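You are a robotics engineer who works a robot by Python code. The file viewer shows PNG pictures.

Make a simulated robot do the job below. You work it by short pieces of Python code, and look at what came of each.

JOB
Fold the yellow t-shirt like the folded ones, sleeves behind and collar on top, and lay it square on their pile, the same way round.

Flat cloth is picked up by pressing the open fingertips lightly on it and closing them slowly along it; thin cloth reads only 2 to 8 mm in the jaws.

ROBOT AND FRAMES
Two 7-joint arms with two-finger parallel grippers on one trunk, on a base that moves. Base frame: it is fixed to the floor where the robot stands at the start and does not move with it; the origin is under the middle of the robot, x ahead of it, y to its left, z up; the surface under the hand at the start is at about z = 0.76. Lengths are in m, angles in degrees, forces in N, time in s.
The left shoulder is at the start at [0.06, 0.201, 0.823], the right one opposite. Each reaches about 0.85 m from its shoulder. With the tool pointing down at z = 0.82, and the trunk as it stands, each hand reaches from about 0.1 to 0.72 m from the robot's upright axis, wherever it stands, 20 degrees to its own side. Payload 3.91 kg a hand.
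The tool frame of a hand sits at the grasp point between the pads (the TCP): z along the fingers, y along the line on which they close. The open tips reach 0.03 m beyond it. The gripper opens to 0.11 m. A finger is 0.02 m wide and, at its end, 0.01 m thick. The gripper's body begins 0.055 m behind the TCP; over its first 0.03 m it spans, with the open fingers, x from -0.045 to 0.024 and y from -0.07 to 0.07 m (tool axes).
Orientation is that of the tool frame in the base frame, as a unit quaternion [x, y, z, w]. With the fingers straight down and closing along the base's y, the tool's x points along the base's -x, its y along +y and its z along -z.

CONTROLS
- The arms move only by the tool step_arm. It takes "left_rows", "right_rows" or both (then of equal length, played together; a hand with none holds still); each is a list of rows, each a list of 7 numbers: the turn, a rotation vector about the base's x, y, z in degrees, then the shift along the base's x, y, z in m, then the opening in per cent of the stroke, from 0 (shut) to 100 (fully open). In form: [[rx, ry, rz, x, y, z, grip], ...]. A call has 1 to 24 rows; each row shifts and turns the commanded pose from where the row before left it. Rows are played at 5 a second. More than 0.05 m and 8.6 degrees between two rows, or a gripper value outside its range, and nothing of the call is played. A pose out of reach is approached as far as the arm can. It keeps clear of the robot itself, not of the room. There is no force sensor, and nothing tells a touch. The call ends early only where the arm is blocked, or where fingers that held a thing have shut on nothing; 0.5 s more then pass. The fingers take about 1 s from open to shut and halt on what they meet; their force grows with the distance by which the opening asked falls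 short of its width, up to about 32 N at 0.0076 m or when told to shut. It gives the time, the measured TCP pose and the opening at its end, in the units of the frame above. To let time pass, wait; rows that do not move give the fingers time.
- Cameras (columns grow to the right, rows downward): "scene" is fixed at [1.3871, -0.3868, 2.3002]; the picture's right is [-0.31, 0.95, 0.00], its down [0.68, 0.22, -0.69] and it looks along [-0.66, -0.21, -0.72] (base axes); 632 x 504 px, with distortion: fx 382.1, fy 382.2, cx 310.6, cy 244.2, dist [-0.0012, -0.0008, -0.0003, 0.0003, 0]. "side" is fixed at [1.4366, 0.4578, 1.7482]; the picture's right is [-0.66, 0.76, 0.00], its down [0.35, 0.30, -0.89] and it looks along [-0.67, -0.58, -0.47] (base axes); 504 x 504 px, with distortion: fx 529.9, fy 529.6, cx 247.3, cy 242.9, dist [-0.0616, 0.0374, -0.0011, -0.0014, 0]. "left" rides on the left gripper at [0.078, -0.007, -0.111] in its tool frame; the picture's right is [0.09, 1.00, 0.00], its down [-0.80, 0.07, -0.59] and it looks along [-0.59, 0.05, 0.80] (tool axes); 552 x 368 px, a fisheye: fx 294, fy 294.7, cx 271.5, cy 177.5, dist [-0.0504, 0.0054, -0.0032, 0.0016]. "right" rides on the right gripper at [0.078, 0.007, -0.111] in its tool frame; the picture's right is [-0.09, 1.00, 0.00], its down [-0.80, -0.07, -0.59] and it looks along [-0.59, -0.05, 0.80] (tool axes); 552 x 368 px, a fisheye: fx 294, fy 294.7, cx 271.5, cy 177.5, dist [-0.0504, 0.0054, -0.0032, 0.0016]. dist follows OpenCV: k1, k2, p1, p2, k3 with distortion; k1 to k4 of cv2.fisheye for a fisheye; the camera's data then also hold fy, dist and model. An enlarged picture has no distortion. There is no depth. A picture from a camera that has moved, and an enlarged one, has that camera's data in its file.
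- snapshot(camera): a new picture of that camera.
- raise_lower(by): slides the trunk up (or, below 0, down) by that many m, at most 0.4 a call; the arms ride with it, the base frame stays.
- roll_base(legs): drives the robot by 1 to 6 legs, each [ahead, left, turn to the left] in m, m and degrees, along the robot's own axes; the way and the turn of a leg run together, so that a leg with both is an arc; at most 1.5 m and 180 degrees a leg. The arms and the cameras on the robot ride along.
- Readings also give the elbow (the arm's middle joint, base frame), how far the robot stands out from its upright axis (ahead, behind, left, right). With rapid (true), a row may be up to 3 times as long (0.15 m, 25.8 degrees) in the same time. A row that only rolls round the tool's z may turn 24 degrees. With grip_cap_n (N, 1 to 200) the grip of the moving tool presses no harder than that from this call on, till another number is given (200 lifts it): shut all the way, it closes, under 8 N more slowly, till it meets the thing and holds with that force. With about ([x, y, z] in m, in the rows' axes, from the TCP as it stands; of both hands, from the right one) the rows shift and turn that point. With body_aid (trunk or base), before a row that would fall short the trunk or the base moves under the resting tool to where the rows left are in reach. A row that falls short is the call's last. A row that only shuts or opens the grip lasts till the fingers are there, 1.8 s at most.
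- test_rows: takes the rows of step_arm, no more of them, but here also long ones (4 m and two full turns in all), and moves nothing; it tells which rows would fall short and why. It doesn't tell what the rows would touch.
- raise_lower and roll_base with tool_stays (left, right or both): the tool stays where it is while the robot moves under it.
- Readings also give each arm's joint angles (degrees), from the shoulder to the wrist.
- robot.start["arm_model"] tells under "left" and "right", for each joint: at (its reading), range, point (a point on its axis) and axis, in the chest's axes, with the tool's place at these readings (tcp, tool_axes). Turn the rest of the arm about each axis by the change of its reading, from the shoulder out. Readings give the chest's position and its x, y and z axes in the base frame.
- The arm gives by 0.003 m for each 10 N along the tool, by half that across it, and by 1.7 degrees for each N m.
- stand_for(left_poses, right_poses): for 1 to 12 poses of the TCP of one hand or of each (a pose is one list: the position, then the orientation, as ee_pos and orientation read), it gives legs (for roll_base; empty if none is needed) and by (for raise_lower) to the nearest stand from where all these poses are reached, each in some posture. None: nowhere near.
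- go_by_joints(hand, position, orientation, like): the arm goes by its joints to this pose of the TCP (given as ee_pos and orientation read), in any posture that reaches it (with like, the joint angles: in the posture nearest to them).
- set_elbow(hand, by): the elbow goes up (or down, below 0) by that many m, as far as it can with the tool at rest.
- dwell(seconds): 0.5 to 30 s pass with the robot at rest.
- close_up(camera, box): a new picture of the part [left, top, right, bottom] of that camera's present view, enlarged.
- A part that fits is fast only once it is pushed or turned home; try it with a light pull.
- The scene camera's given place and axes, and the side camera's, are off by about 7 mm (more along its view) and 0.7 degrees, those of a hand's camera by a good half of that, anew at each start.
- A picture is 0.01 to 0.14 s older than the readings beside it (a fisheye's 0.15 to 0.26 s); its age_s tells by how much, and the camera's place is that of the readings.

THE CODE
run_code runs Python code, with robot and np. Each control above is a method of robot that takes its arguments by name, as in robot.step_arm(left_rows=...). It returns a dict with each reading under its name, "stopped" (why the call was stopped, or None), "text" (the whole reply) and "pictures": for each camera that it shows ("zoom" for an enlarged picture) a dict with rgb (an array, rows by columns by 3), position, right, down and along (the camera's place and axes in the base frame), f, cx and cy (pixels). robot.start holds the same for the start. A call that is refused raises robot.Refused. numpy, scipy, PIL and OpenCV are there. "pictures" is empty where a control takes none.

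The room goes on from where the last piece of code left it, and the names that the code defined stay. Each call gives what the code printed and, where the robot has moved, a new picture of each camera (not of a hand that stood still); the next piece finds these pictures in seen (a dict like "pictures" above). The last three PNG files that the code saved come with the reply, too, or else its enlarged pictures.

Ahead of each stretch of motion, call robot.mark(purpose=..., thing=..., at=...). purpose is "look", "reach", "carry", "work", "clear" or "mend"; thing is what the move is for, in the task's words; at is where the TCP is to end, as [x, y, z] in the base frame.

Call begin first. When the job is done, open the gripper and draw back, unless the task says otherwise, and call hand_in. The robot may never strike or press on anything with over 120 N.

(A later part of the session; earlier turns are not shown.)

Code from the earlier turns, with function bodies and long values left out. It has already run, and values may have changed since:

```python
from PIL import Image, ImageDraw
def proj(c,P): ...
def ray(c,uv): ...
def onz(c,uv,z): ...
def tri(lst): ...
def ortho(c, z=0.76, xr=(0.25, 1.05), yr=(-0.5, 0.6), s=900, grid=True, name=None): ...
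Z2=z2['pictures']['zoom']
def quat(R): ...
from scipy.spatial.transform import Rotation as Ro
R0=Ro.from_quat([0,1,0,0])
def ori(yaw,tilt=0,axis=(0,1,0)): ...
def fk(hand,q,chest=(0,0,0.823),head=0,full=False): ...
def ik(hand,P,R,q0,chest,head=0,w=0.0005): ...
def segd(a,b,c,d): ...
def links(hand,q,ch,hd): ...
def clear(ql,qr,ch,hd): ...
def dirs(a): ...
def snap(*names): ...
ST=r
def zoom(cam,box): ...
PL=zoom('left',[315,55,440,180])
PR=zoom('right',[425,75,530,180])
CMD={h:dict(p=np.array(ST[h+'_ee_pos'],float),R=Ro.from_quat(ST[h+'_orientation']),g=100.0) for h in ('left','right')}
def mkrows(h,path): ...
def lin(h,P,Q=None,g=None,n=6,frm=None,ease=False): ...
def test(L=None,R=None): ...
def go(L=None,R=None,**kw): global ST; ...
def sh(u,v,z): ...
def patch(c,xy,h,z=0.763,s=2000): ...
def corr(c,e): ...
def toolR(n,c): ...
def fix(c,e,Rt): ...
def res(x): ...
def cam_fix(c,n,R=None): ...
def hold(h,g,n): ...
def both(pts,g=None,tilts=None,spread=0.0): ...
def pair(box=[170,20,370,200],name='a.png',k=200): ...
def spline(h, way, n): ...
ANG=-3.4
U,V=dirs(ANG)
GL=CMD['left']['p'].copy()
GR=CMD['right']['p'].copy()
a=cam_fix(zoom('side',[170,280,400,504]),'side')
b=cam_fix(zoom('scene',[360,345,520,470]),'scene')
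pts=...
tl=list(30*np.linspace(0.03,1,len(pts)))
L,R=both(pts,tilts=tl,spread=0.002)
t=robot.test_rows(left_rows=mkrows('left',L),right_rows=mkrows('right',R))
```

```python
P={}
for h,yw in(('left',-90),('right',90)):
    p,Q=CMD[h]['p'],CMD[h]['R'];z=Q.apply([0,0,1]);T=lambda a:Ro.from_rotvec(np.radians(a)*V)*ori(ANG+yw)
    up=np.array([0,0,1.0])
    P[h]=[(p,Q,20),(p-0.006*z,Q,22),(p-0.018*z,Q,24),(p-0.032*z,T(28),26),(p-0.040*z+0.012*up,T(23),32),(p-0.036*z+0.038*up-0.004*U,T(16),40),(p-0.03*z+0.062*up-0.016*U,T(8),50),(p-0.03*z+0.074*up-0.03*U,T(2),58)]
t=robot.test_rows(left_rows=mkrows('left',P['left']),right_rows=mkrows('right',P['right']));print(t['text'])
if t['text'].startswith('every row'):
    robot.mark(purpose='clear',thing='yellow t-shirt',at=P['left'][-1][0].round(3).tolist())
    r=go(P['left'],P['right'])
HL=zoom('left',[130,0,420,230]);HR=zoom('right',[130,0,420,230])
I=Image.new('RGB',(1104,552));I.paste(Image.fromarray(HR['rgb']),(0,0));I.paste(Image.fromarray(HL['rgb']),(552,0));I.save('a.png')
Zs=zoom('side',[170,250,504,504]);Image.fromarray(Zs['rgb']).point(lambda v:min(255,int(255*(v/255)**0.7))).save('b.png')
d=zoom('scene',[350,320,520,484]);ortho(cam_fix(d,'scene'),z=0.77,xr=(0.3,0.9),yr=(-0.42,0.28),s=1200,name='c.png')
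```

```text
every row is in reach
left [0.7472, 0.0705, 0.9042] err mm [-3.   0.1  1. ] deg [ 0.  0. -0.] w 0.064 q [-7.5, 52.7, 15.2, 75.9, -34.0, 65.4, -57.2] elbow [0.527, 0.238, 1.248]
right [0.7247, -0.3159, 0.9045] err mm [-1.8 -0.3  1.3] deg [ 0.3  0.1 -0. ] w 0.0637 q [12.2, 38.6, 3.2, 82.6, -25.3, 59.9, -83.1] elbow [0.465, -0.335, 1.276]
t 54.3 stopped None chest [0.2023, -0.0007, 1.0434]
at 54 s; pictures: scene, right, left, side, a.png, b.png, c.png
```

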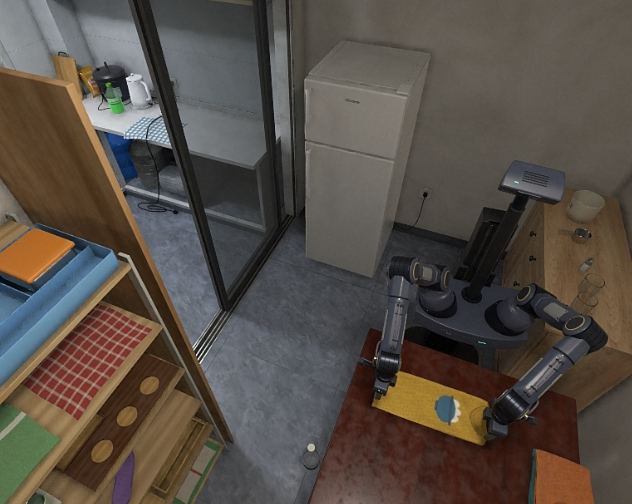

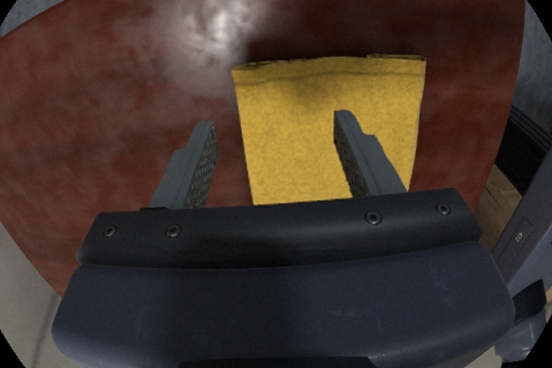

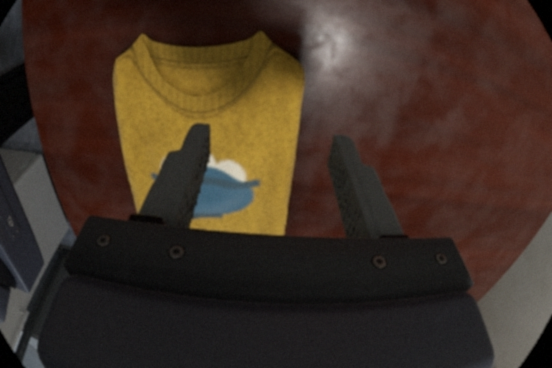

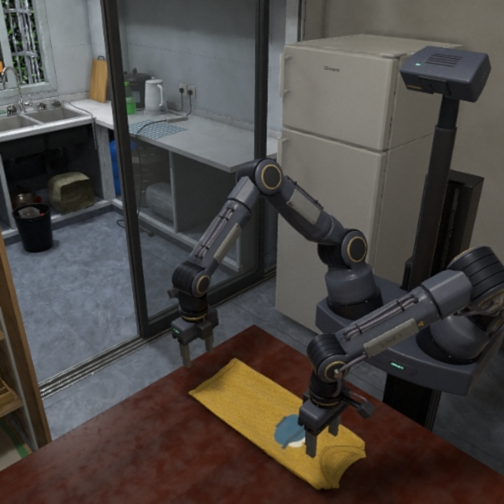

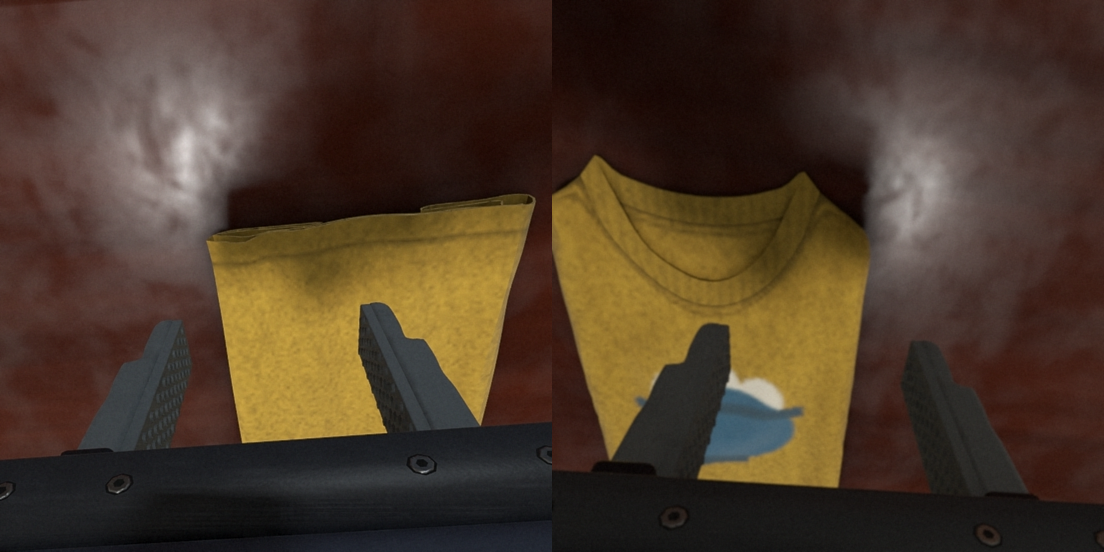

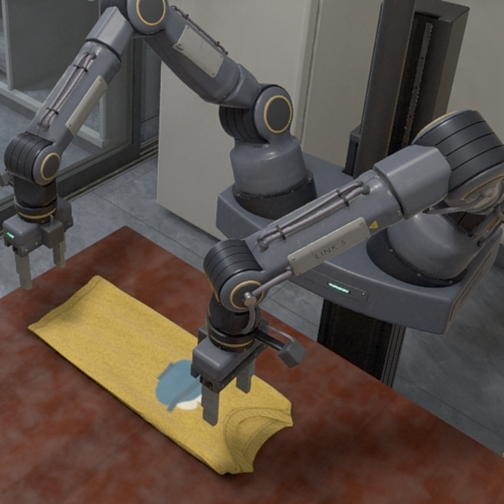

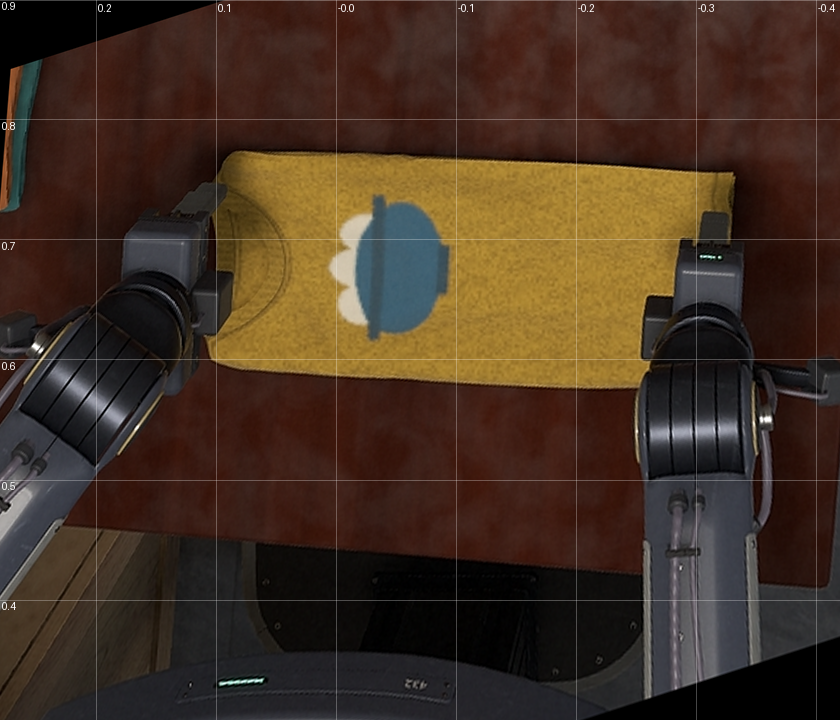

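```python
Zf=cam_fix(Zs,'side')
for uv in [(443,333),(447,300),(218,226),(218,195),(339,288),(330,312)]:
    d_=ray(Zf,[uv])[0];o=Zf['position']
    print(uv,[ (o+d_*(x-o[0])/d_[0]).round(3).tolist() for x in (0.31,0.34,0.37)])
I=Image.new('RGB',(1200,600));I.paste(ortho(cam_fix(HL,'left'),z=0.772,xr=(0.53,0.83),yr=(-0.15,0.15),s=2000),(0,0));I.paste(ortho(cam_fix(HR,'right'),z=0.77,xr=(0.53,0.83),yr=(-0.4,-0.1),s=2000),(600,0));I.save('a.png')
PLf=cam_fix(PL,'left',R0);PRf=cam_fix(PR,'right',R0);Z2f=cam_fix(Z2,'scene')
for n,l in [('near right',[(PLf,(166,171)),(PRf,(733-552,228)),(Z2f,(191,204))]),('near left',[(PLf,(452,226)),(PRf,(941-552,225)),(Z2f,(470,312))]),('collar tip right',[(PLf,(108,492)),(PRf,(667-552,435))]),('far right',[(PLf,(62,460)),(PRf,(640-552,417))])]:
    P_,e=tri(l);print(n,P_.round(3),np.round(e,4))
I=Image.new('RGB',(1800,600))
for i,c in enumerate((PLf,PRf,Z2f)): I.paste(ortho(c,z=0.793,xr=(0.7,1.0),yr=(0.2,0.5),s=2000),(600*i,0))
I.save('b.png')
def chest(bx,by,th,z): return (bx,by,z),th
for ch,hd in (((0.26,0.02,1.09),18),((0.27,0.02,1.09),15),((0.27,0.03,1.09),20),((0.27,0.03,1.045),20)):
    print('---',ch,hd)
    U3,V3=dirs(-2.8);C=np.array([0.674,-0.11,0.795])
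    ql=np.array(ST['left_joint angles']);qr=np.array(ST['right_joint angles'])
    for nm,Cc,a,tl in (('pick',C,-2.8,0),('lift',C+[0.01,0.17,0.2],-2.8,0),('mid',np.array([0.78,0.22,1.03]),-48,15),('top',np.array([0.91,0.335,1.01]),-93.5,35),('half',np.array([0.82,0.34,0.92]),-93.5,40),('end',np.array([0.725,0.348,0.83]),-93.5,45)):
        Uu,Vv=dirs(a);T=Ro.from_rotvec(np.radians(tl)*Uu)
        ql,e1,_=ik('left',Cc-0.075*Uu,T*ori(a,-8,Vv),ql,ch,hd);qr,e2,_=ik('right',Cc+0.075*Uu,T*ori(180+a,8,Vv),qr,ch,hd)
        print(nm,ql.round(0),qr.round(0),round(e1,3),round(e2,3),clear(ql,qr,ch,hd).min().round(3),(T*ori(a)).apply([0,0,1]).round(2))
```

```text
(443, 333) [[0.31, 0.226, 0.787], [0.34, 0.232, 0.813], [0.37, 0.238, 0.838]]
(447, 300) [[0.31, 0.219, 0.856], [0.34, 0.225, 0.88], [0.37, 0.232, 0.904]]
(218, 226) [[0.31, -0.235, 0.785], [0.34, -0.216, 0.811], [0.37, -0.198, 0.837]]
(218, 195) [[0.31, -0.241, 0.859], [0.34, -0.222, 0.883], [0.37, -0.204, 0.906]]
(339, 288) [[0.31, 0.035, 0.776], [0.34, 0.047, 0.802], [0.37, 0.058, 0.828]]
(330, 312) [[0.31, 0.026, 0.713], [0.34, 0.038, 0.74], [0.37, 0.049, 0.768]]
near right [0.738 0.264 0.793] [0.0008 0.0013 0.0018]
near left [0.752 0.436 0.792] [0.001  0.001  0.0019]
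collar tip right [0.953 0.286 0.791] [0.0003 0.0003]
far right [0.926 0.248 0.795] [0.0011 0.0011]
--- (0.26, 0.02, 1.09) 18
pick [-73.  79. -16.  87.   5.  27.  41.] [  26.   51.   13.  102.  -47.   41. -136.] 0.0 0.0 0.133 [ 0.  0. -1.]
lift [-66.  40. -25. 108.  -3.  42.  25.] [   4.   42.   26.   87.  -33.   71. -125.] 0.0 0.0 0.169 [ 0.  0. -1.]
mid [-33.  34. -19.  95. -17.  43. -41.] [ -7.  47.  18.  73. -27.  57. -84.] 0.0 0.0 0.169 [ 0.19  0.17 -0.97]
top [   5.   58.   11.   48.   -9.   46. -116.] [-32.  64. -10.  56. -41.  44. -23.] 0.0 0.0 0.169 [ 0.57 -0.04 -0.82]
half [  20.   52.   18.   81.  -10.   18. -124.] [-50.  70. -29.  79. -46.  24.   5.] 0.0 0.0 0.169 [ 0.64 -0.04 -0.77]
end [  42.   57.   29.   99.  -20.   -2. -133.] [-72.  90. -44.  88. -39.  12.  27.] 0.0 0.0 0.169 [ 0.71 -0.04 -0.71]
--- (0.27, 0.02, 1.09) 15
pick [-74.  78. -18.  91.   9.  25.  41.] [  23.   52.   14.  102.  -48.   42. -134.] 0.0 0.0 0.136 [ 0.  0. -1.]
lift [-68.  38. -29. 112.  -1.  41.  26.] [   1.   44.   26.   87.  -33.   71. -124.] 0.0 0.0 0.169 [ 0.  0. -1.]
mid [-34.  31. -24.  99. -16.  41. -41.] [-10.  48.  19.  72. -28.  57. -83.] 0.0 0.0 0.169 [ 0.19  0.17 -0.97]
top [   8.   53.   10.   56.   -7.   42. -117.] [-34.  66.  -9.  55. -41.  45. -23.] 0.0 0.0 0.169 [ 0.57 -0.04 -0.82]
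half [  25.   48.   19.   86.   -8.   15. -126.] [-52.  71. -27.  78. -46.  26.   5.] 0.0 0.0 0.169 [ 0.64 -0.04 -0.77]
end [  48.   55.   31.  103.  -20.   -4. -135.] [-74.  90. -42.  87. -40.  13.  28.] 0.0 0.0 0.169 [ 0.71 -0.04 -0.71]
--- (0.27, 0.03, 1.09) 20
pick [-76.  80. -15.  86.   5.  28.  43.] [  30.   48.   12.  105.  -48.   39. -136.] 0.0 0.0 0.12 [ 0.  0. -1.]
lift [-68.  41. -23. 108.  -3.  42.  27.] [   7.   38.   26.   92.  -32.   69. -125.] 0.0 0.0 0.169 [ 0.  0. -1.]
mid [-35.  35. -18.  95. -18.  43. -39.] [ -4.  43.  18.  79. -27.  55. -83.] 0.0 0.0 0.169 [ 0.19  0.17 -0.97]
top [   3.   58.   13.   51.  -12.   44. -114.] [-32.  60. -12.  64. -41.  41. -20.] 0.0 0.0 0.169 [ 0.57 -0.04 -0.82]
half [  17.   52.   18.   83.  -13.   16. -121.] [-52.  68. -33.  85. -45.  21.   7.] 0.0 0.0 0.169 [ 0.64 -0.04 -0.77]
end [  38.   57.   27.  101.  -23.   -4. -128.] [-74.  90. -47.  93. -35.   9.  27.] 0.0 0.0 0.168 [ 0.71 -0.04 -0.71]
--- (0.27, 0.03, 1.045) 20
pick [-75.  74. -13.  88.   0.  32.  46.] [  29.   42.   15.  107.  -43.   43. -139.] 0.0 0.0 0.124 [ 0.  0. -1.]
lift [-67.  35. -21. 104.  -6.  50.  30.] [   6.   34.   27.   89.  -29.   75. -126.] 0.0 0.0 0.169 [ 0.  0. -1.]
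mid [-36.  31. -17.  92. -18.  50. -39.] [ -5.  40.  19.  75. -26.  61. -84.] 0.0 0.0 0.169 [ 0.19  0.17 -0.97]
top [   0.   56.   11.   47.   -9.   50. -113.] [-30.  56.  -8.  61. -43.  48. -23.] 0.0 0.0 0.169 [ 0.57 -0.04 -0.82]
half [  15.   47.   17.   82.   -9.   21. -121.] [-48.  60. -24.  84. -54.  29.   8.] 0.0 0.0 0.169 [ 0.64 -0.04 -0.77]
end [  37.   50.   28.  103.  -18.   -1. -130.] [-72.  80. -42.  95. -52.  15.  35.] 0.0 0.0 0.169 [ 0.71 -0.04 -0.71]
at 54 s; pictures: a.png, b.png
```

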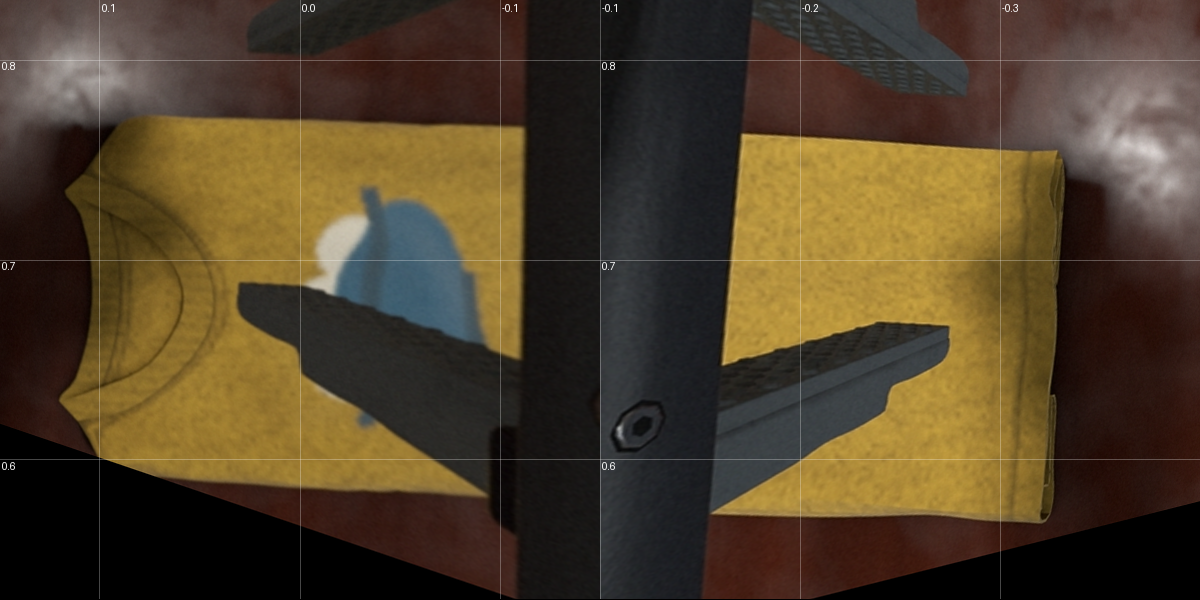

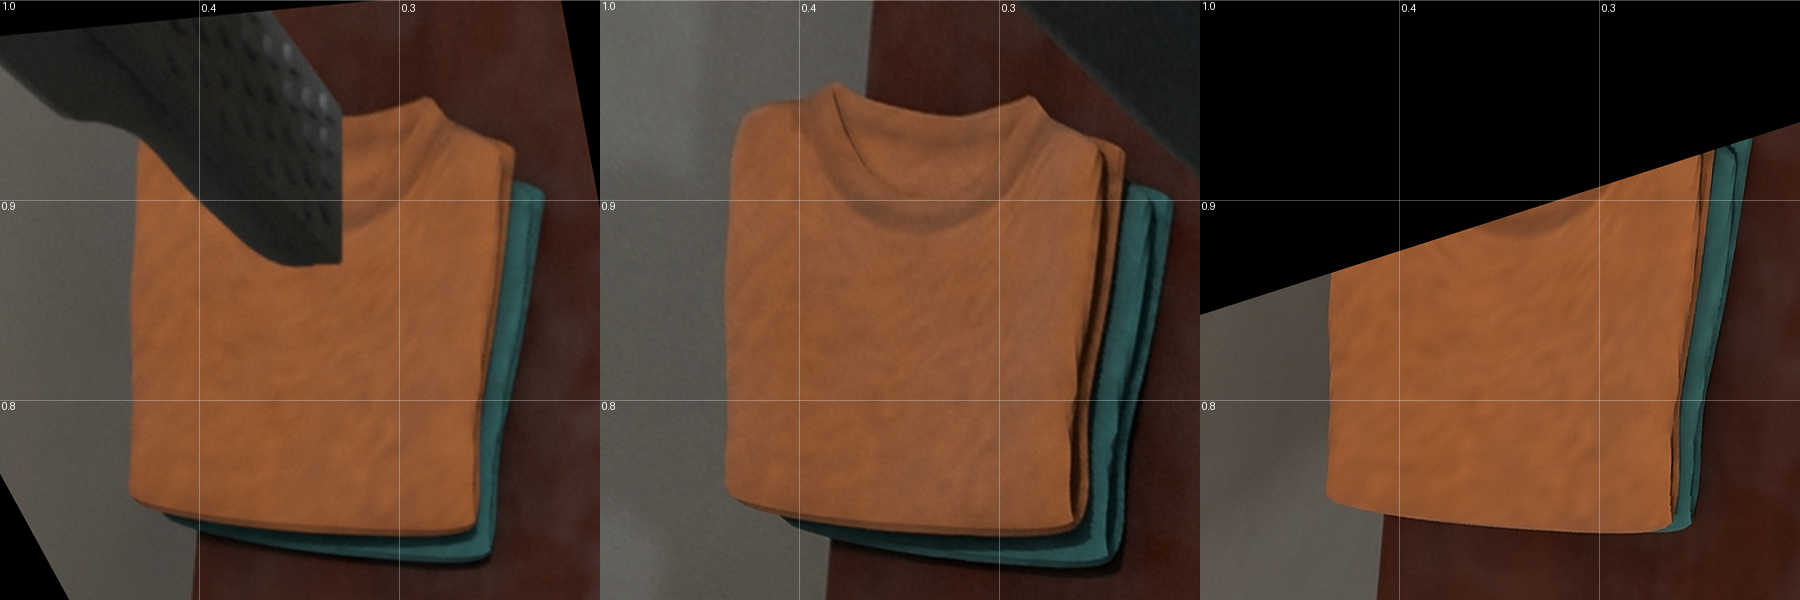

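```python
robot.mark(purpose='reach',thing='yellow t-shirt',at=[0.75,-0.115,0.797])
r=robot.raise_lower(by=0.045,tool_stays='both');print(r['text'])
r=robot.roll_base(legs=[[0.041,0.017,17]],tool_stays='left');print(r['text']);ST=r
def sync():
    for h in('left','right'):
        CMD[h]['p']=np.array(ST[h+'_ee_pos'],float);CMD[h]['R']=Ro.from_quat(ST[h+'_orientation'])
sync()
```

```text
time: 55.8
left_ee_pos: [0.7472, 0.0705, 0.9036]
left_orientation: [0.728, 0.686, -0.012, -0.013]
left_width: 0.064
left_joint angles: [-6.0, 56.9, 14.7, 77.0, -36.6, 60.4, -55.7]
left_elbow: [0.542, 0.236, 1.271]
right_ee_pos: [0.724, -0.3155, 0.903]
right_orientation: [-0.686, 0.728, 0.015, -0.011]
right_width: 0.0637
right_joint angles: [13.0, 43.0, 1.6, 84.0, -26.0, 53.8, -82.5]
right_elbow: [0.484, -0.336, 1.302]
trunk travel left (down, up): [-0.532, 0.058]
robot x, y, heading: [0.2014, -0.0024, -0.1]
stands out: [0.61, 0.29, 0.31, 0.42]
chest position: [0.2026, -0.0007, 1.0876]
chest axes: [[1.0, -0.0017, -0.0026], [0.0017, 1.0, 0.0006], [0.0026, -0.0006, 1.0]]
time: 58.8
left_ee_pos: [0.7463, 0.0739, 0.904]
left_orientation: [0.724, 0.69, -0.013, -0.015]
left_width: 0.064
left_joint angles: [-23.7, 68.5, 18.6, 66.8, -37.3, 65.7, -55.3]
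left_elbow: [0.531, 0.246, 1.248]
right_ee_pos: [0.8307, -0.1215, 0.9033]
right_orientation: [0.788, -0.616, -0.013, 0.013]
right_width: 0.0637
right_joint angles: [13.0, 43.0, 1.6, 84.0, -26.0, 53.8, -82.5]
right_elbow: [0.607, -0.212, 1.303]
trunk travel left (down, up): [-0.532, 0.058]
robot x, y, heading: [0.2349, 0.0221, 17.4]
stands out: [0.59, 0.29, 0.29, 0.42]
chest position: [0.239, 0.0227, 1.0877]
chest axes: [[0.9547, 0.2975, -0.0027], [-0.2975, 0.9547, 0.001], [0.0029, -0.0001, 1.0]]
at 59 s; pictures: scene, right, left, side
```

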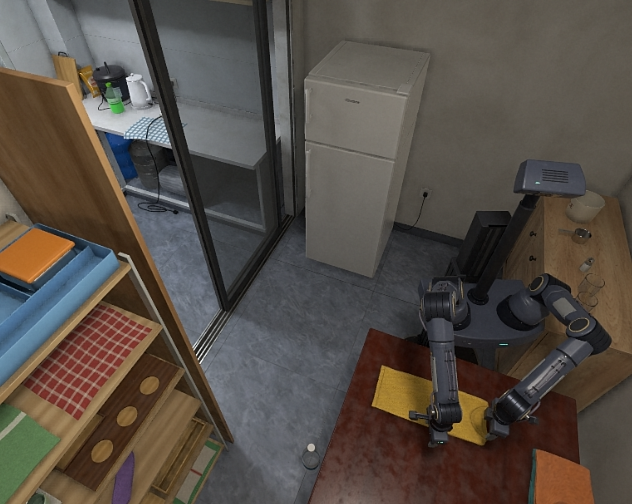

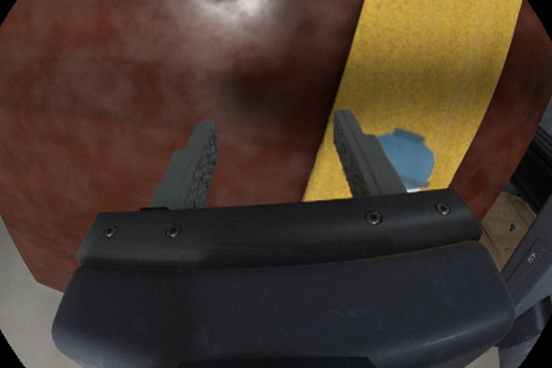

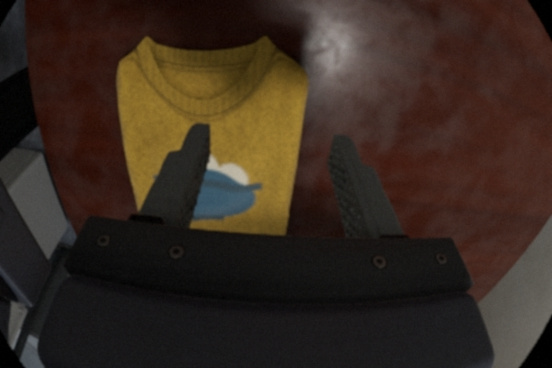

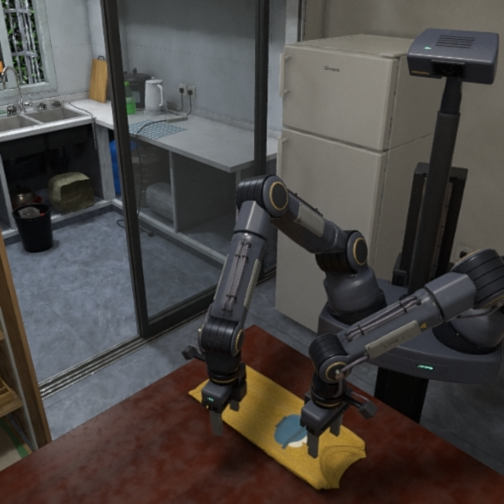

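```python
A3=-2.75;AP=-4.2-90;HW=0.0765;TL=0;TR_=10
def duo(C,a,tl=0,g=0,hw=None):
    # C: midpoint of the fingertips; a: heading of the line left tip -> right tip; tl: lean toward the hem side
    Uu,Vv=dirs(a);T=Ro.from_rotvec(np.radians(tl)*Uu);hw=HW if hw is None else hw;C=np.array(C,float)
    QL=T*ori(a,-TL,Vv);QR=T*ori(180+a,TR_,Vv)
    return (C-hw*Uu-0.03*QL.apply([0,0,1]),QL,g),(C+hw*Uu+[0,0,0.001]-0.03*QR.apply([0,0,1]),QR,g)
C3=np.array([0.673,-0.114,0.763])
hl,hr=duo(C3+[0,0,0.06],A3,g=64)
def midp(h,t,tg,off): 
    p,Q=CMD[h]['p'],CMD[h]['R'];return (t,p+(tg[0]-p)*t+np.array(off),Ro.from_rotvec((tg[1]*Q.inv()).as_rotvec()*t)*Q,60)
La=spline('left',[midp('left',0.5,hl,[-0.025,0.02,0.0]),(1,*hl)],12);Ra=spline('right',[midp('right',0.5,hr,[0.015,0,0]),(1,*hr)],12)
seq=[duo(C3,A3),duo(C3+[0.01,0.17,0.2],A3),duo([0.74,0.15,1.0],-30,8),duo([0.83,0.27,1.01],-65,22),duo([0.925,0.337,1.0],AP,35),duo([0.84,0.343,0.91],AP,40),duo([0.755,0.349,0.812],AP,45)]
t=robot.test_rows(left_rows=mkrows('left',La+[s[0] for s in seq]),right_rows=mkrows('right',Ra+[s[1] for s in seq]));print(t['text'])
print(np.abs(np.array(mkrows('left',La))).max(0),np.abs(np.array(mkrows('right',Ra))).max(0))
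ch=ST['chest position'];hd=17.3;ql=np.array(ST['left_joint angles']);qr=np.array(ST['right_joint angles'])
for l,r_ in list(zip(La,Ra))[1::2]+seq:
    ql,e1,_=ik('left',l[0],l[1],ql,ch,hd);qr,e2,_=ik('right',r_[0],r_[1],qr,ch,hd)
    print(ql.round(0),qr.round(0),round(e1,3),round(e2,3),clear(ql,qr,ch,hd).min().round(3))
```

```text
every row is in reach
[1.33992265e-01 1.62318165e-01 7.49933113e+00 2.03081531e-02
 2.15641025e-02 4.25000000e-03 6.40000000e+01] [6.95650005e-01 5.53938991e-01 6.07529652e+00 1.10606299e-02
 2.98311144e-04 4.14631395e-03 6.40000000e+01]
[-27.  66.  15.  76. -35.  59. -36.] [ 16.  44.   5.  84. -27.  54. -94.] 0.0 0.0 0.213
[-33.  64.  11.  83. -31.  53. -17.] [  18.   45.    8.   85.  -29.   54. -105.] 0.0 0.0 0.212
[-39.  64.   8.  86. -28.  49.   0.] [  20.   45.   10.   86.  -31.   55. -116.] 0.0 0.0 0.206
[-46.  66.   4.  87. -23.  46.  17.] [  22.   46.   13.   88.  -33.   55. -126.] 0.0 0.0 0.195
[-53.  69.   1.  85. -18.  44.  33.] [  24.   46.   15.   92.  -36.   54. -135.] 0.0 0.0 0.18
[-60.  73.  -1.  80. -12.  45.  49.] [  25.   46.   17.   95.  -39.   53. -144.] 0.0 0.0 0.163
[-59.  81.  -2.  78. -13.  40.  49.] [  26.   54.   14.   93.  -42.   47. -143.] 0.0 0.0 0.17
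[-48.  42.  -4.  99. -14.  54.  34.] [   3.   45.   23.   79.  -31.   75. -130.] 0.0 0.0 0.159
[-35.  38.  -5.  92. -25.  61.  -3.] [  -0.   47.   22.   69.  -24.   71. -109.] 0.0 0.0 0.17
[-14.  41.  -0.  77. -36.  50. -51.] [-13.  50.  10.  66. -26.  50. -70.] 0.0 0.0 0.17
[   5.   60.   19.   44.  -30.   47. -102.] [-31.  64. -11.  52. -36.  45. -29.] 0.0 0.0 0.17
[ 14.  51.  14.  79. -31.  16. -99.] [-49.  69. -31.  77. -39.  23.  -3.] 0.0 0.0 0.17
[  22.   54.    8.   98.  -33.  -12. -104.] [-70.  90. -48.  87. -29.   7.  16.] 0.0 0.0 0.168
at 59 s; pictures: scene, side
```

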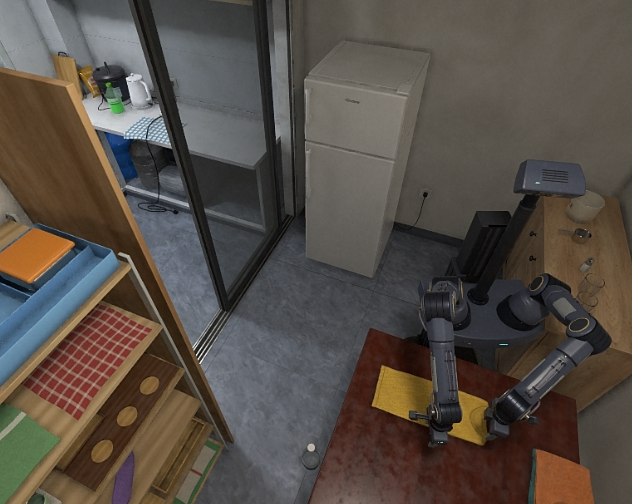

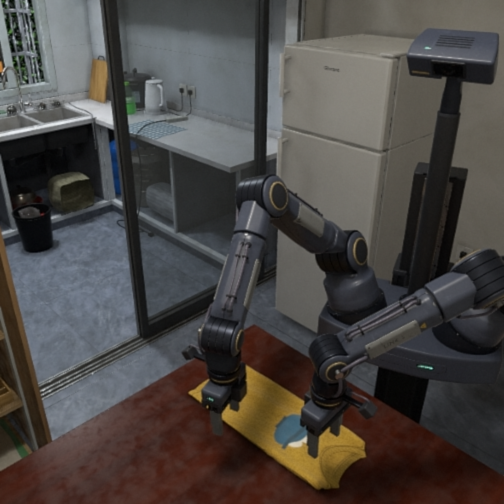

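```python
robot.mark(purpose='reach',thing='yellow t-shirt',at=duo(C3,A3)[0][0].round(3).tolist())
r=go(La,Ra)
HL=zoom('left',[110,0,440,230]);HR=zoom('right',[110,0,440,230])
I=Image.new('RGB',(1200,1000))
for i,(c,n) in enumerate(((HL,'left'),(HR,'right'))):
    o=ortho(cam_fix(c,n),z=0.772,xr=(0.55,0.8),yr=(-0.4,0.2),s=2000);d_=ImageDraw.Draw(o)
    for s_ in(-1,1):
        q=C3+s_*HW*dirs(A3)[0];u,v=(0.2-q[1])*2000,(0.8-q[0])*2000;d_.rectangle([u-70,v-20,u+70,v+20],outline='red')
    I.paste(o,(0,500*i))
I.save('a.png')
```

```text
left [0.5961, -0.1106, 0.853] err mm [-0.5 -0.3  0. ] deg [0.1 0.1 0.1] w 0.0699 q [-59.3, 72.6, -0.9, 80.0, -13.2, 45.5, 49.8] elbow [0.458, 0.066, 1.278]
right [0.7545, -0.1179, 0.8543] err mm [-0.1  0.   0.8] deg [0.3 0.3 0.1] w 0.0707 q [25.7, 45.4, 17.1, 95.4, -38.3, 53.6, -144.6] elbow [0.613, -0.258, 1.275]
t 61.7 stopped None chest [0.2385, 0.0218, 1.0877]
at 62 s; pictures: scene, right, left, side, a.png
```

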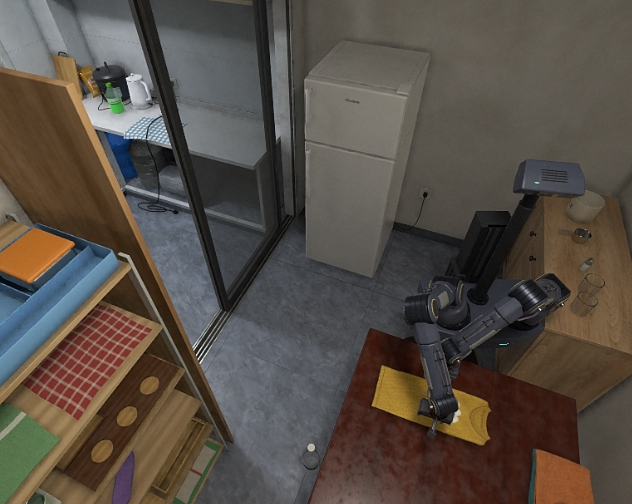

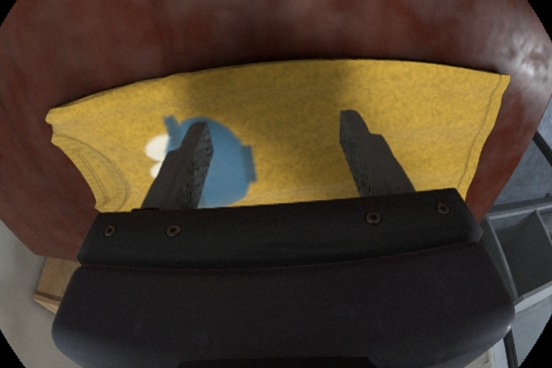

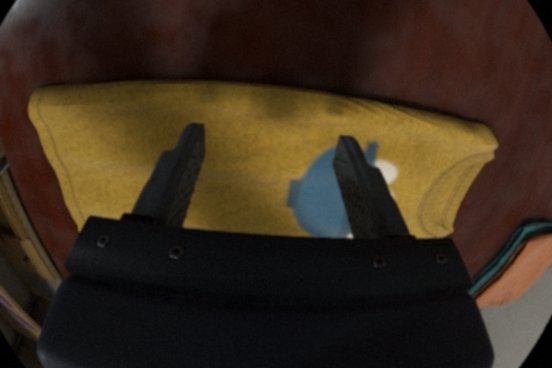

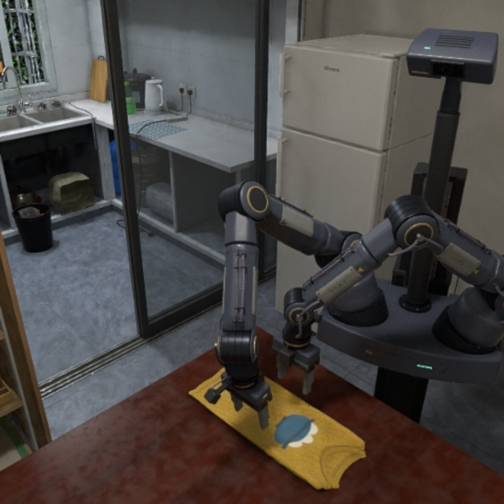

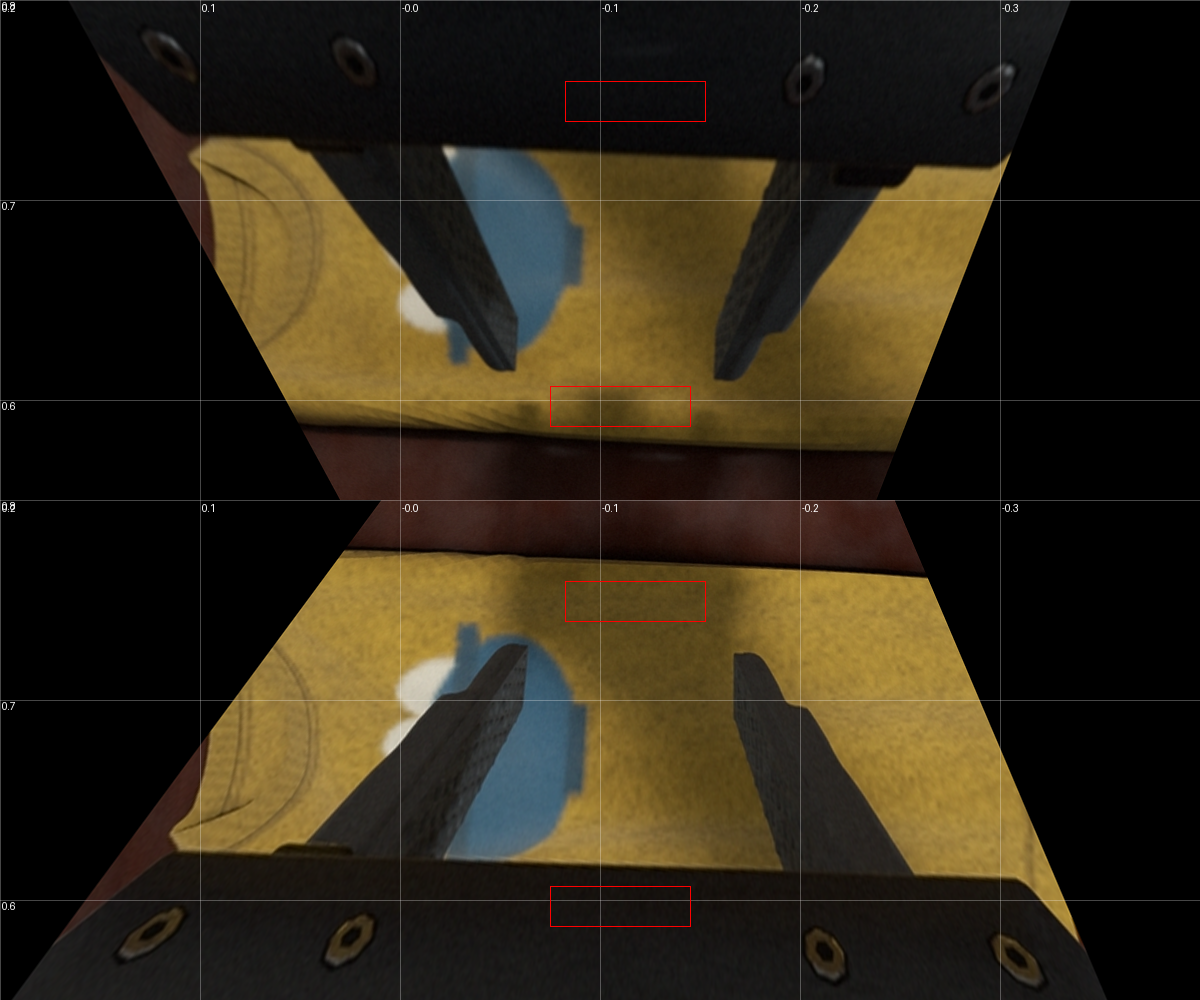

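```python
C3=np.array([0.674,-0.114,0.7618]);U3,V3=dirs(A3)
l,r_=duo(C3,A3,g=64)
r=go(lin('left',l[0],l[1],n=4,ease=True),lin('right',r_[0],r_[1],n=4,ease=True))
eL=r['left_ee_pos'][2]-l[0][2];eR=r['right_ee_pos'][2]-r_[0][2]
if 0.0012<eL<0.005 and 0.0012<eR<0.005:
    P={}
    for h in('left','right'):
        p,Q=CMD[h]['p'],CMD[h]['R']
        P[h]=[(p+V3*(64-max(g,10))*0.0011/2,Q,float(g)) for g in np.linspace(64,0,14)[1:]]
        P[h].append(P[h][-1])
    r=go(P['left'],P['right'])
_=pair([200,60,350,190],k=160)
Image.fromarray(zoom('side',[170,330,400,504])['rgb']).save('b.png')
```

```text
left [0.5971, -0.111, 0.7944] err mm [-0.5 -0.7  2.6] deg [-0.  -0.1  0. ] w 0.0699 q [-58.5, 80.2, -1.8, 77.8, -13.8, 39.8, 49.8] elbow [0.473, 0.049, 1.239]
right [0.7557, -0.1179, 0.7955] err mm [0.1 0.  3.2] deg [ 0.3  0.2 -0. ] w 0.0705 q [26.0, 53.3, 14.1, 93.1, -41.9, 47.6, -143.0] elbow [0.639, -0.252, 1.237]
t 63.0 stopped None chest [0.2378, 0.0219, 1.088]
left [0.5986, -0.0818, 0.7944] err mm [-0.4 -1.1  2.6] deg [-0.  -0.3 -0.1] w 0.0078 q [-56.5, 77.7, -2.9, 83.0, -14.6, 36.5, 48.3] elbow [0.477, 0.064, 1.25]
right [0.7574, -0.0889, 0.7955] err mm [ 0.4 -0.6  3.2] deg [ 0.2  0.2 -0. ] w 0.0086 q [22.5, 54.9, 14.3, 92.0, -41.6, 48.1, -139.7] elbow [0.646, -0.235, 1.234]
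t 71.1 stopped None chest [0.2379, 0.0217, 1.0877]
at 71 s; pictures: scene, right, left, side, a.png, b.png
```

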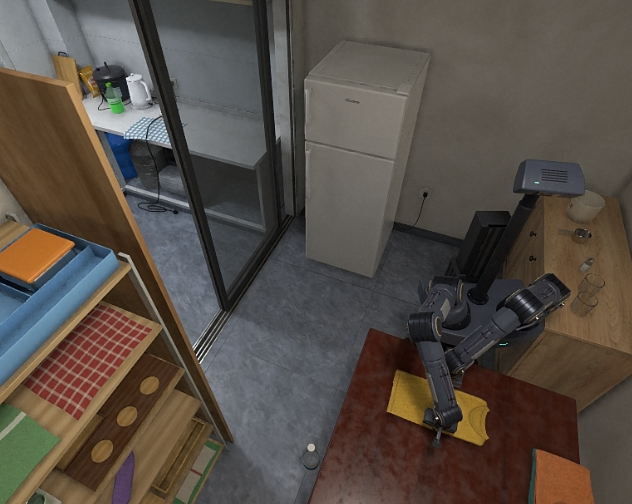

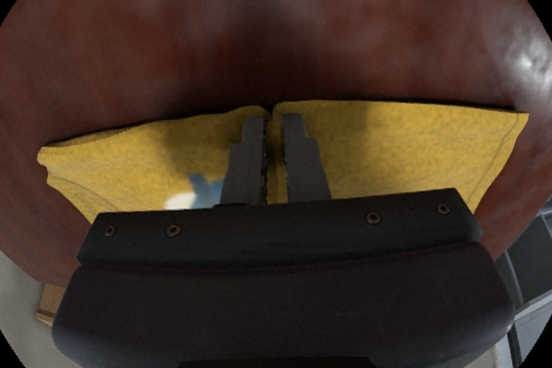

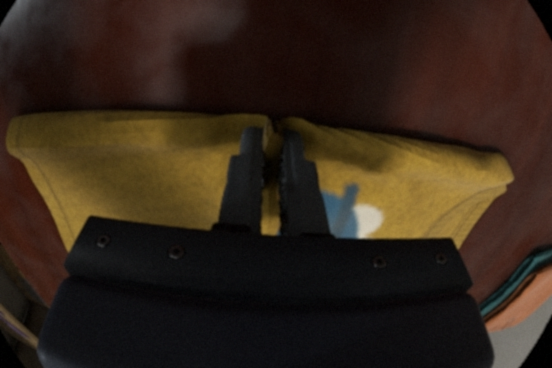

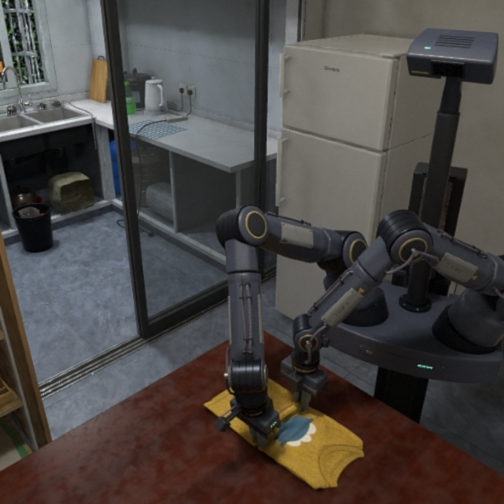

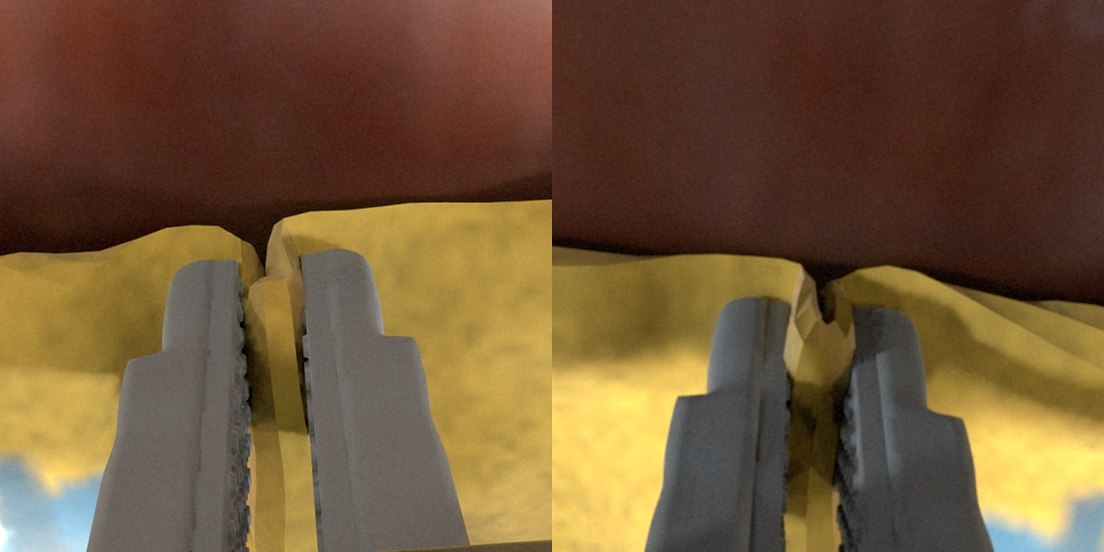

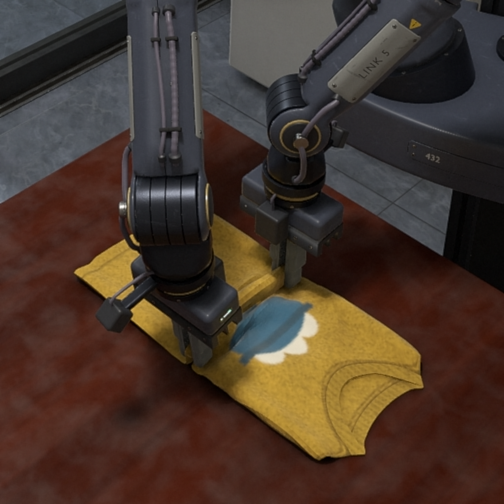

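```python
CG=C3+V3*0.0297;CG[2]=0.7635
def path(lst):
    S=[duo(*x) for x in lst];return [s[0] for s in S],[s[1] for s in S]
pts=[(0.002,0.008),(0.008,0.024),(0.018,0.043),(0.031,0.063),(0.046,0.083),(0.062,0.102),(0.078,0.12)]
HW=0.0775
L,R=path([(CG+V3*dv+[0,0,dz],A3) for dv,dz in pts])
robot.mark(purpose='work',thing='yellow t-shirt',at=duo(CG+V3*0.17+[0,0,0.23],A3)[0][0].round(3).tolist())
r=go(L,R)
_=pair([150,0,400,210])
Image.fromarray(zoom('side',[170,310,400,504])['rgb']).save('b.png')
Image.fromarray(zoom('scene',[370,350,520,470])['rgb']).save('c.png')
```

```text
left [0.6015, -0.0027, 0.9141] err mm [-0.3  0.   0.6] deg [ 0.1 -0.2 -0.1] w 0.0078 q [-50.6, 55.8, -1.7, 96.0, -16.8, 44.7, 42.9] elbow [0.444, 0.154, 1.341]
right [0.7614, -0.0104, 0.9154] err mm [-0.4 -0.   1.4] deg [ 0.3  0.2 -0.2] w 0.0084 q [12.3, 46.1, 20.7, 88.9, -34.2, 63.1, -134.4] elbow [0.619, -0.204, 1.291]
t 73.0 stopped None chest [0.2384, 0.0225, 1.0882]
at 73 s; pictures: scene, right, left, side, a.png, b.png, c.png
```

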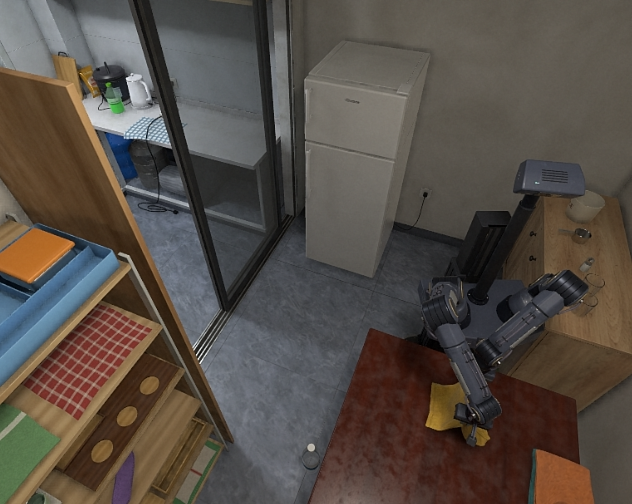

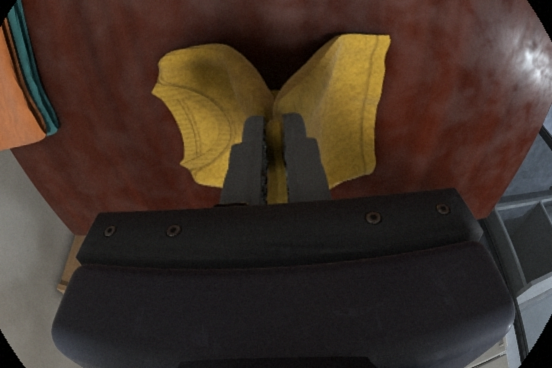

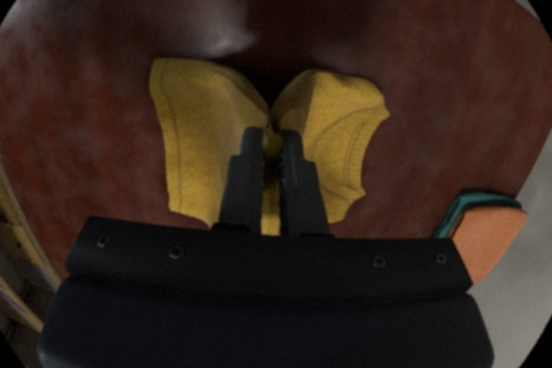

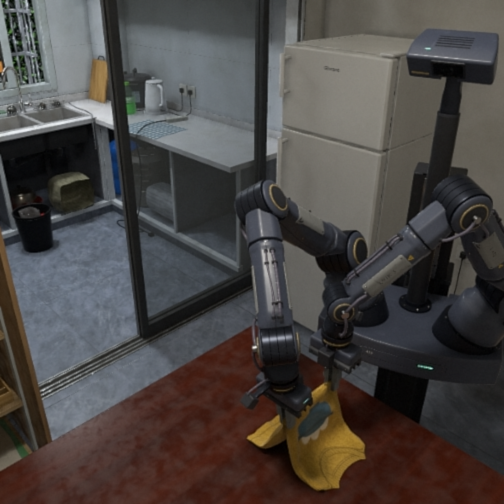

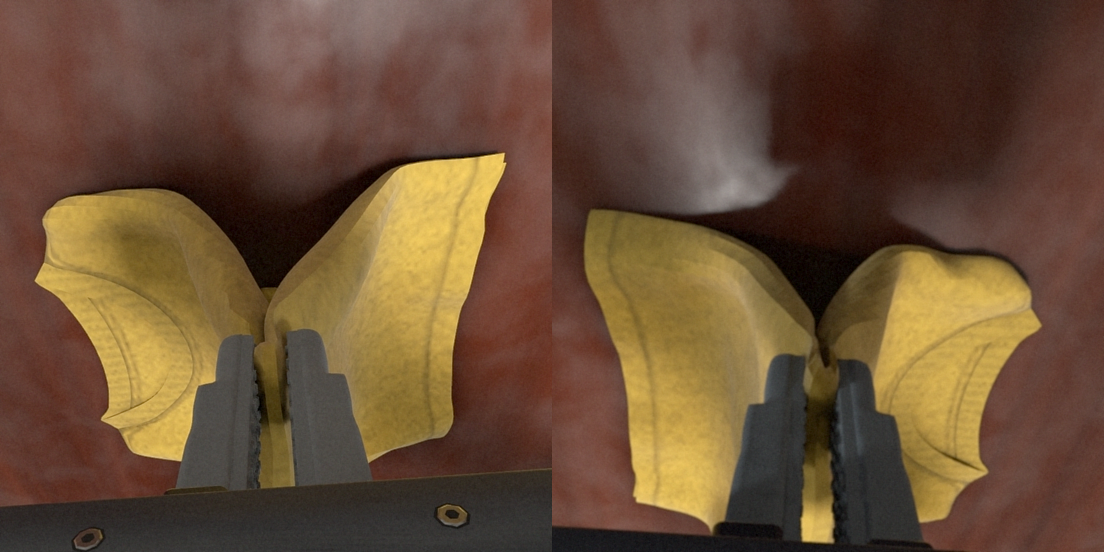

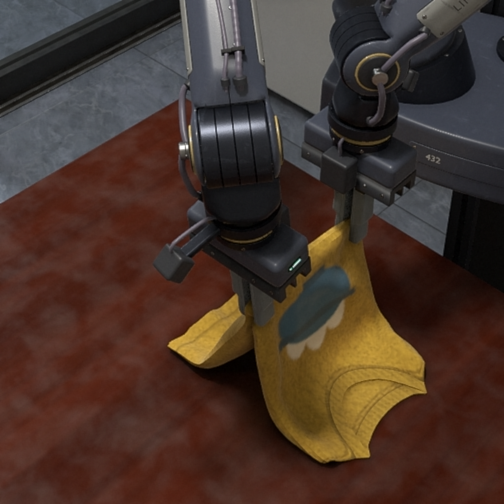

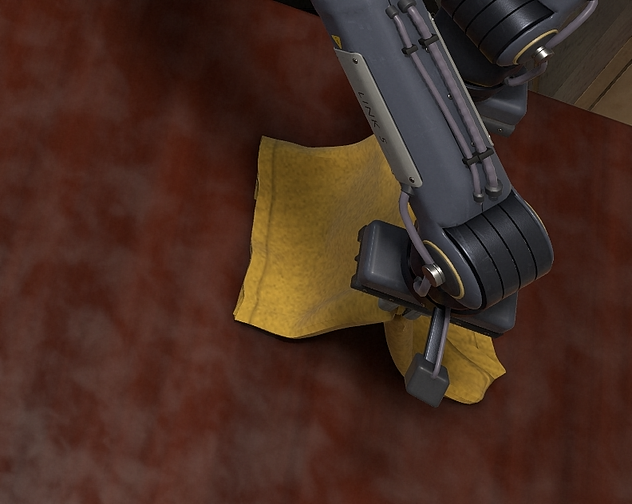

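```python
lst=[(CG+V3*dv+[0,0,dz],A3) for dv,dz in [(0.092,0.136),(0.108,0.154),(0.124,0.173),(0.139,0.192),(0.153,0.210)]]
b0=CG+V3*0.153+[0,0,0.21]
lst+=[(b0+[0.004,0.014,0.016],-5,1),(b0+[0.012,0.028,0.029],-9,2),(b0+[0.023,0.041,0.039],-14,3),(b0+[0.035,0.053,0.046],-20,5),(b0+[0.045,0.062,0.05],-25,7),(b0+[0.05,0.066,0.051],-28,8)]
L,R=path(lst);print(lst[-1])
robot.mark(purpose='carry',thing='yellow t-shirt',at=duo([0.755,0.349,0.812],AP,45)[0][0].round(3).tolist())
r=go(L,R)
_=pair([150,0,400,210])
Image.fromarray(zoom('side',[250,320,450,504])['rgb']).save('b.png')
Image.fromarray(zoom('scene',[440,370,570,480])['rgb']).save('c.png')
```

```text
(array([0.7327656, 0.1344896, 1.0245   ]), -28, 8)
left [0.6623, 0.1676, 1.0543] err mm [-0.1  0.4  0.1] deg [ 0.1  0.1 -0.1] w 0.0076 q [-35.2, 35.6, -0.5, 90.9, -26.4, 66.3, 1.8] elbow [0.391, 0.269, 1.384]
right [0.8037, 0.0927, 1.0556] err mm [-0.2  0.7  0.8] deg [ 0.1 -0.2 -0.1] w 0.0084 q [0.3, 43.4, 22.7, 69.2, -23.0, 74.4, -111.1] elbow [0.6, -0.164, 1.317]
t 76.1 stopped None chest [0.2384, 0.0231, 1.087]
at 77 s; pictures: scene, right, left, side, a.png, b.png, c.png
```

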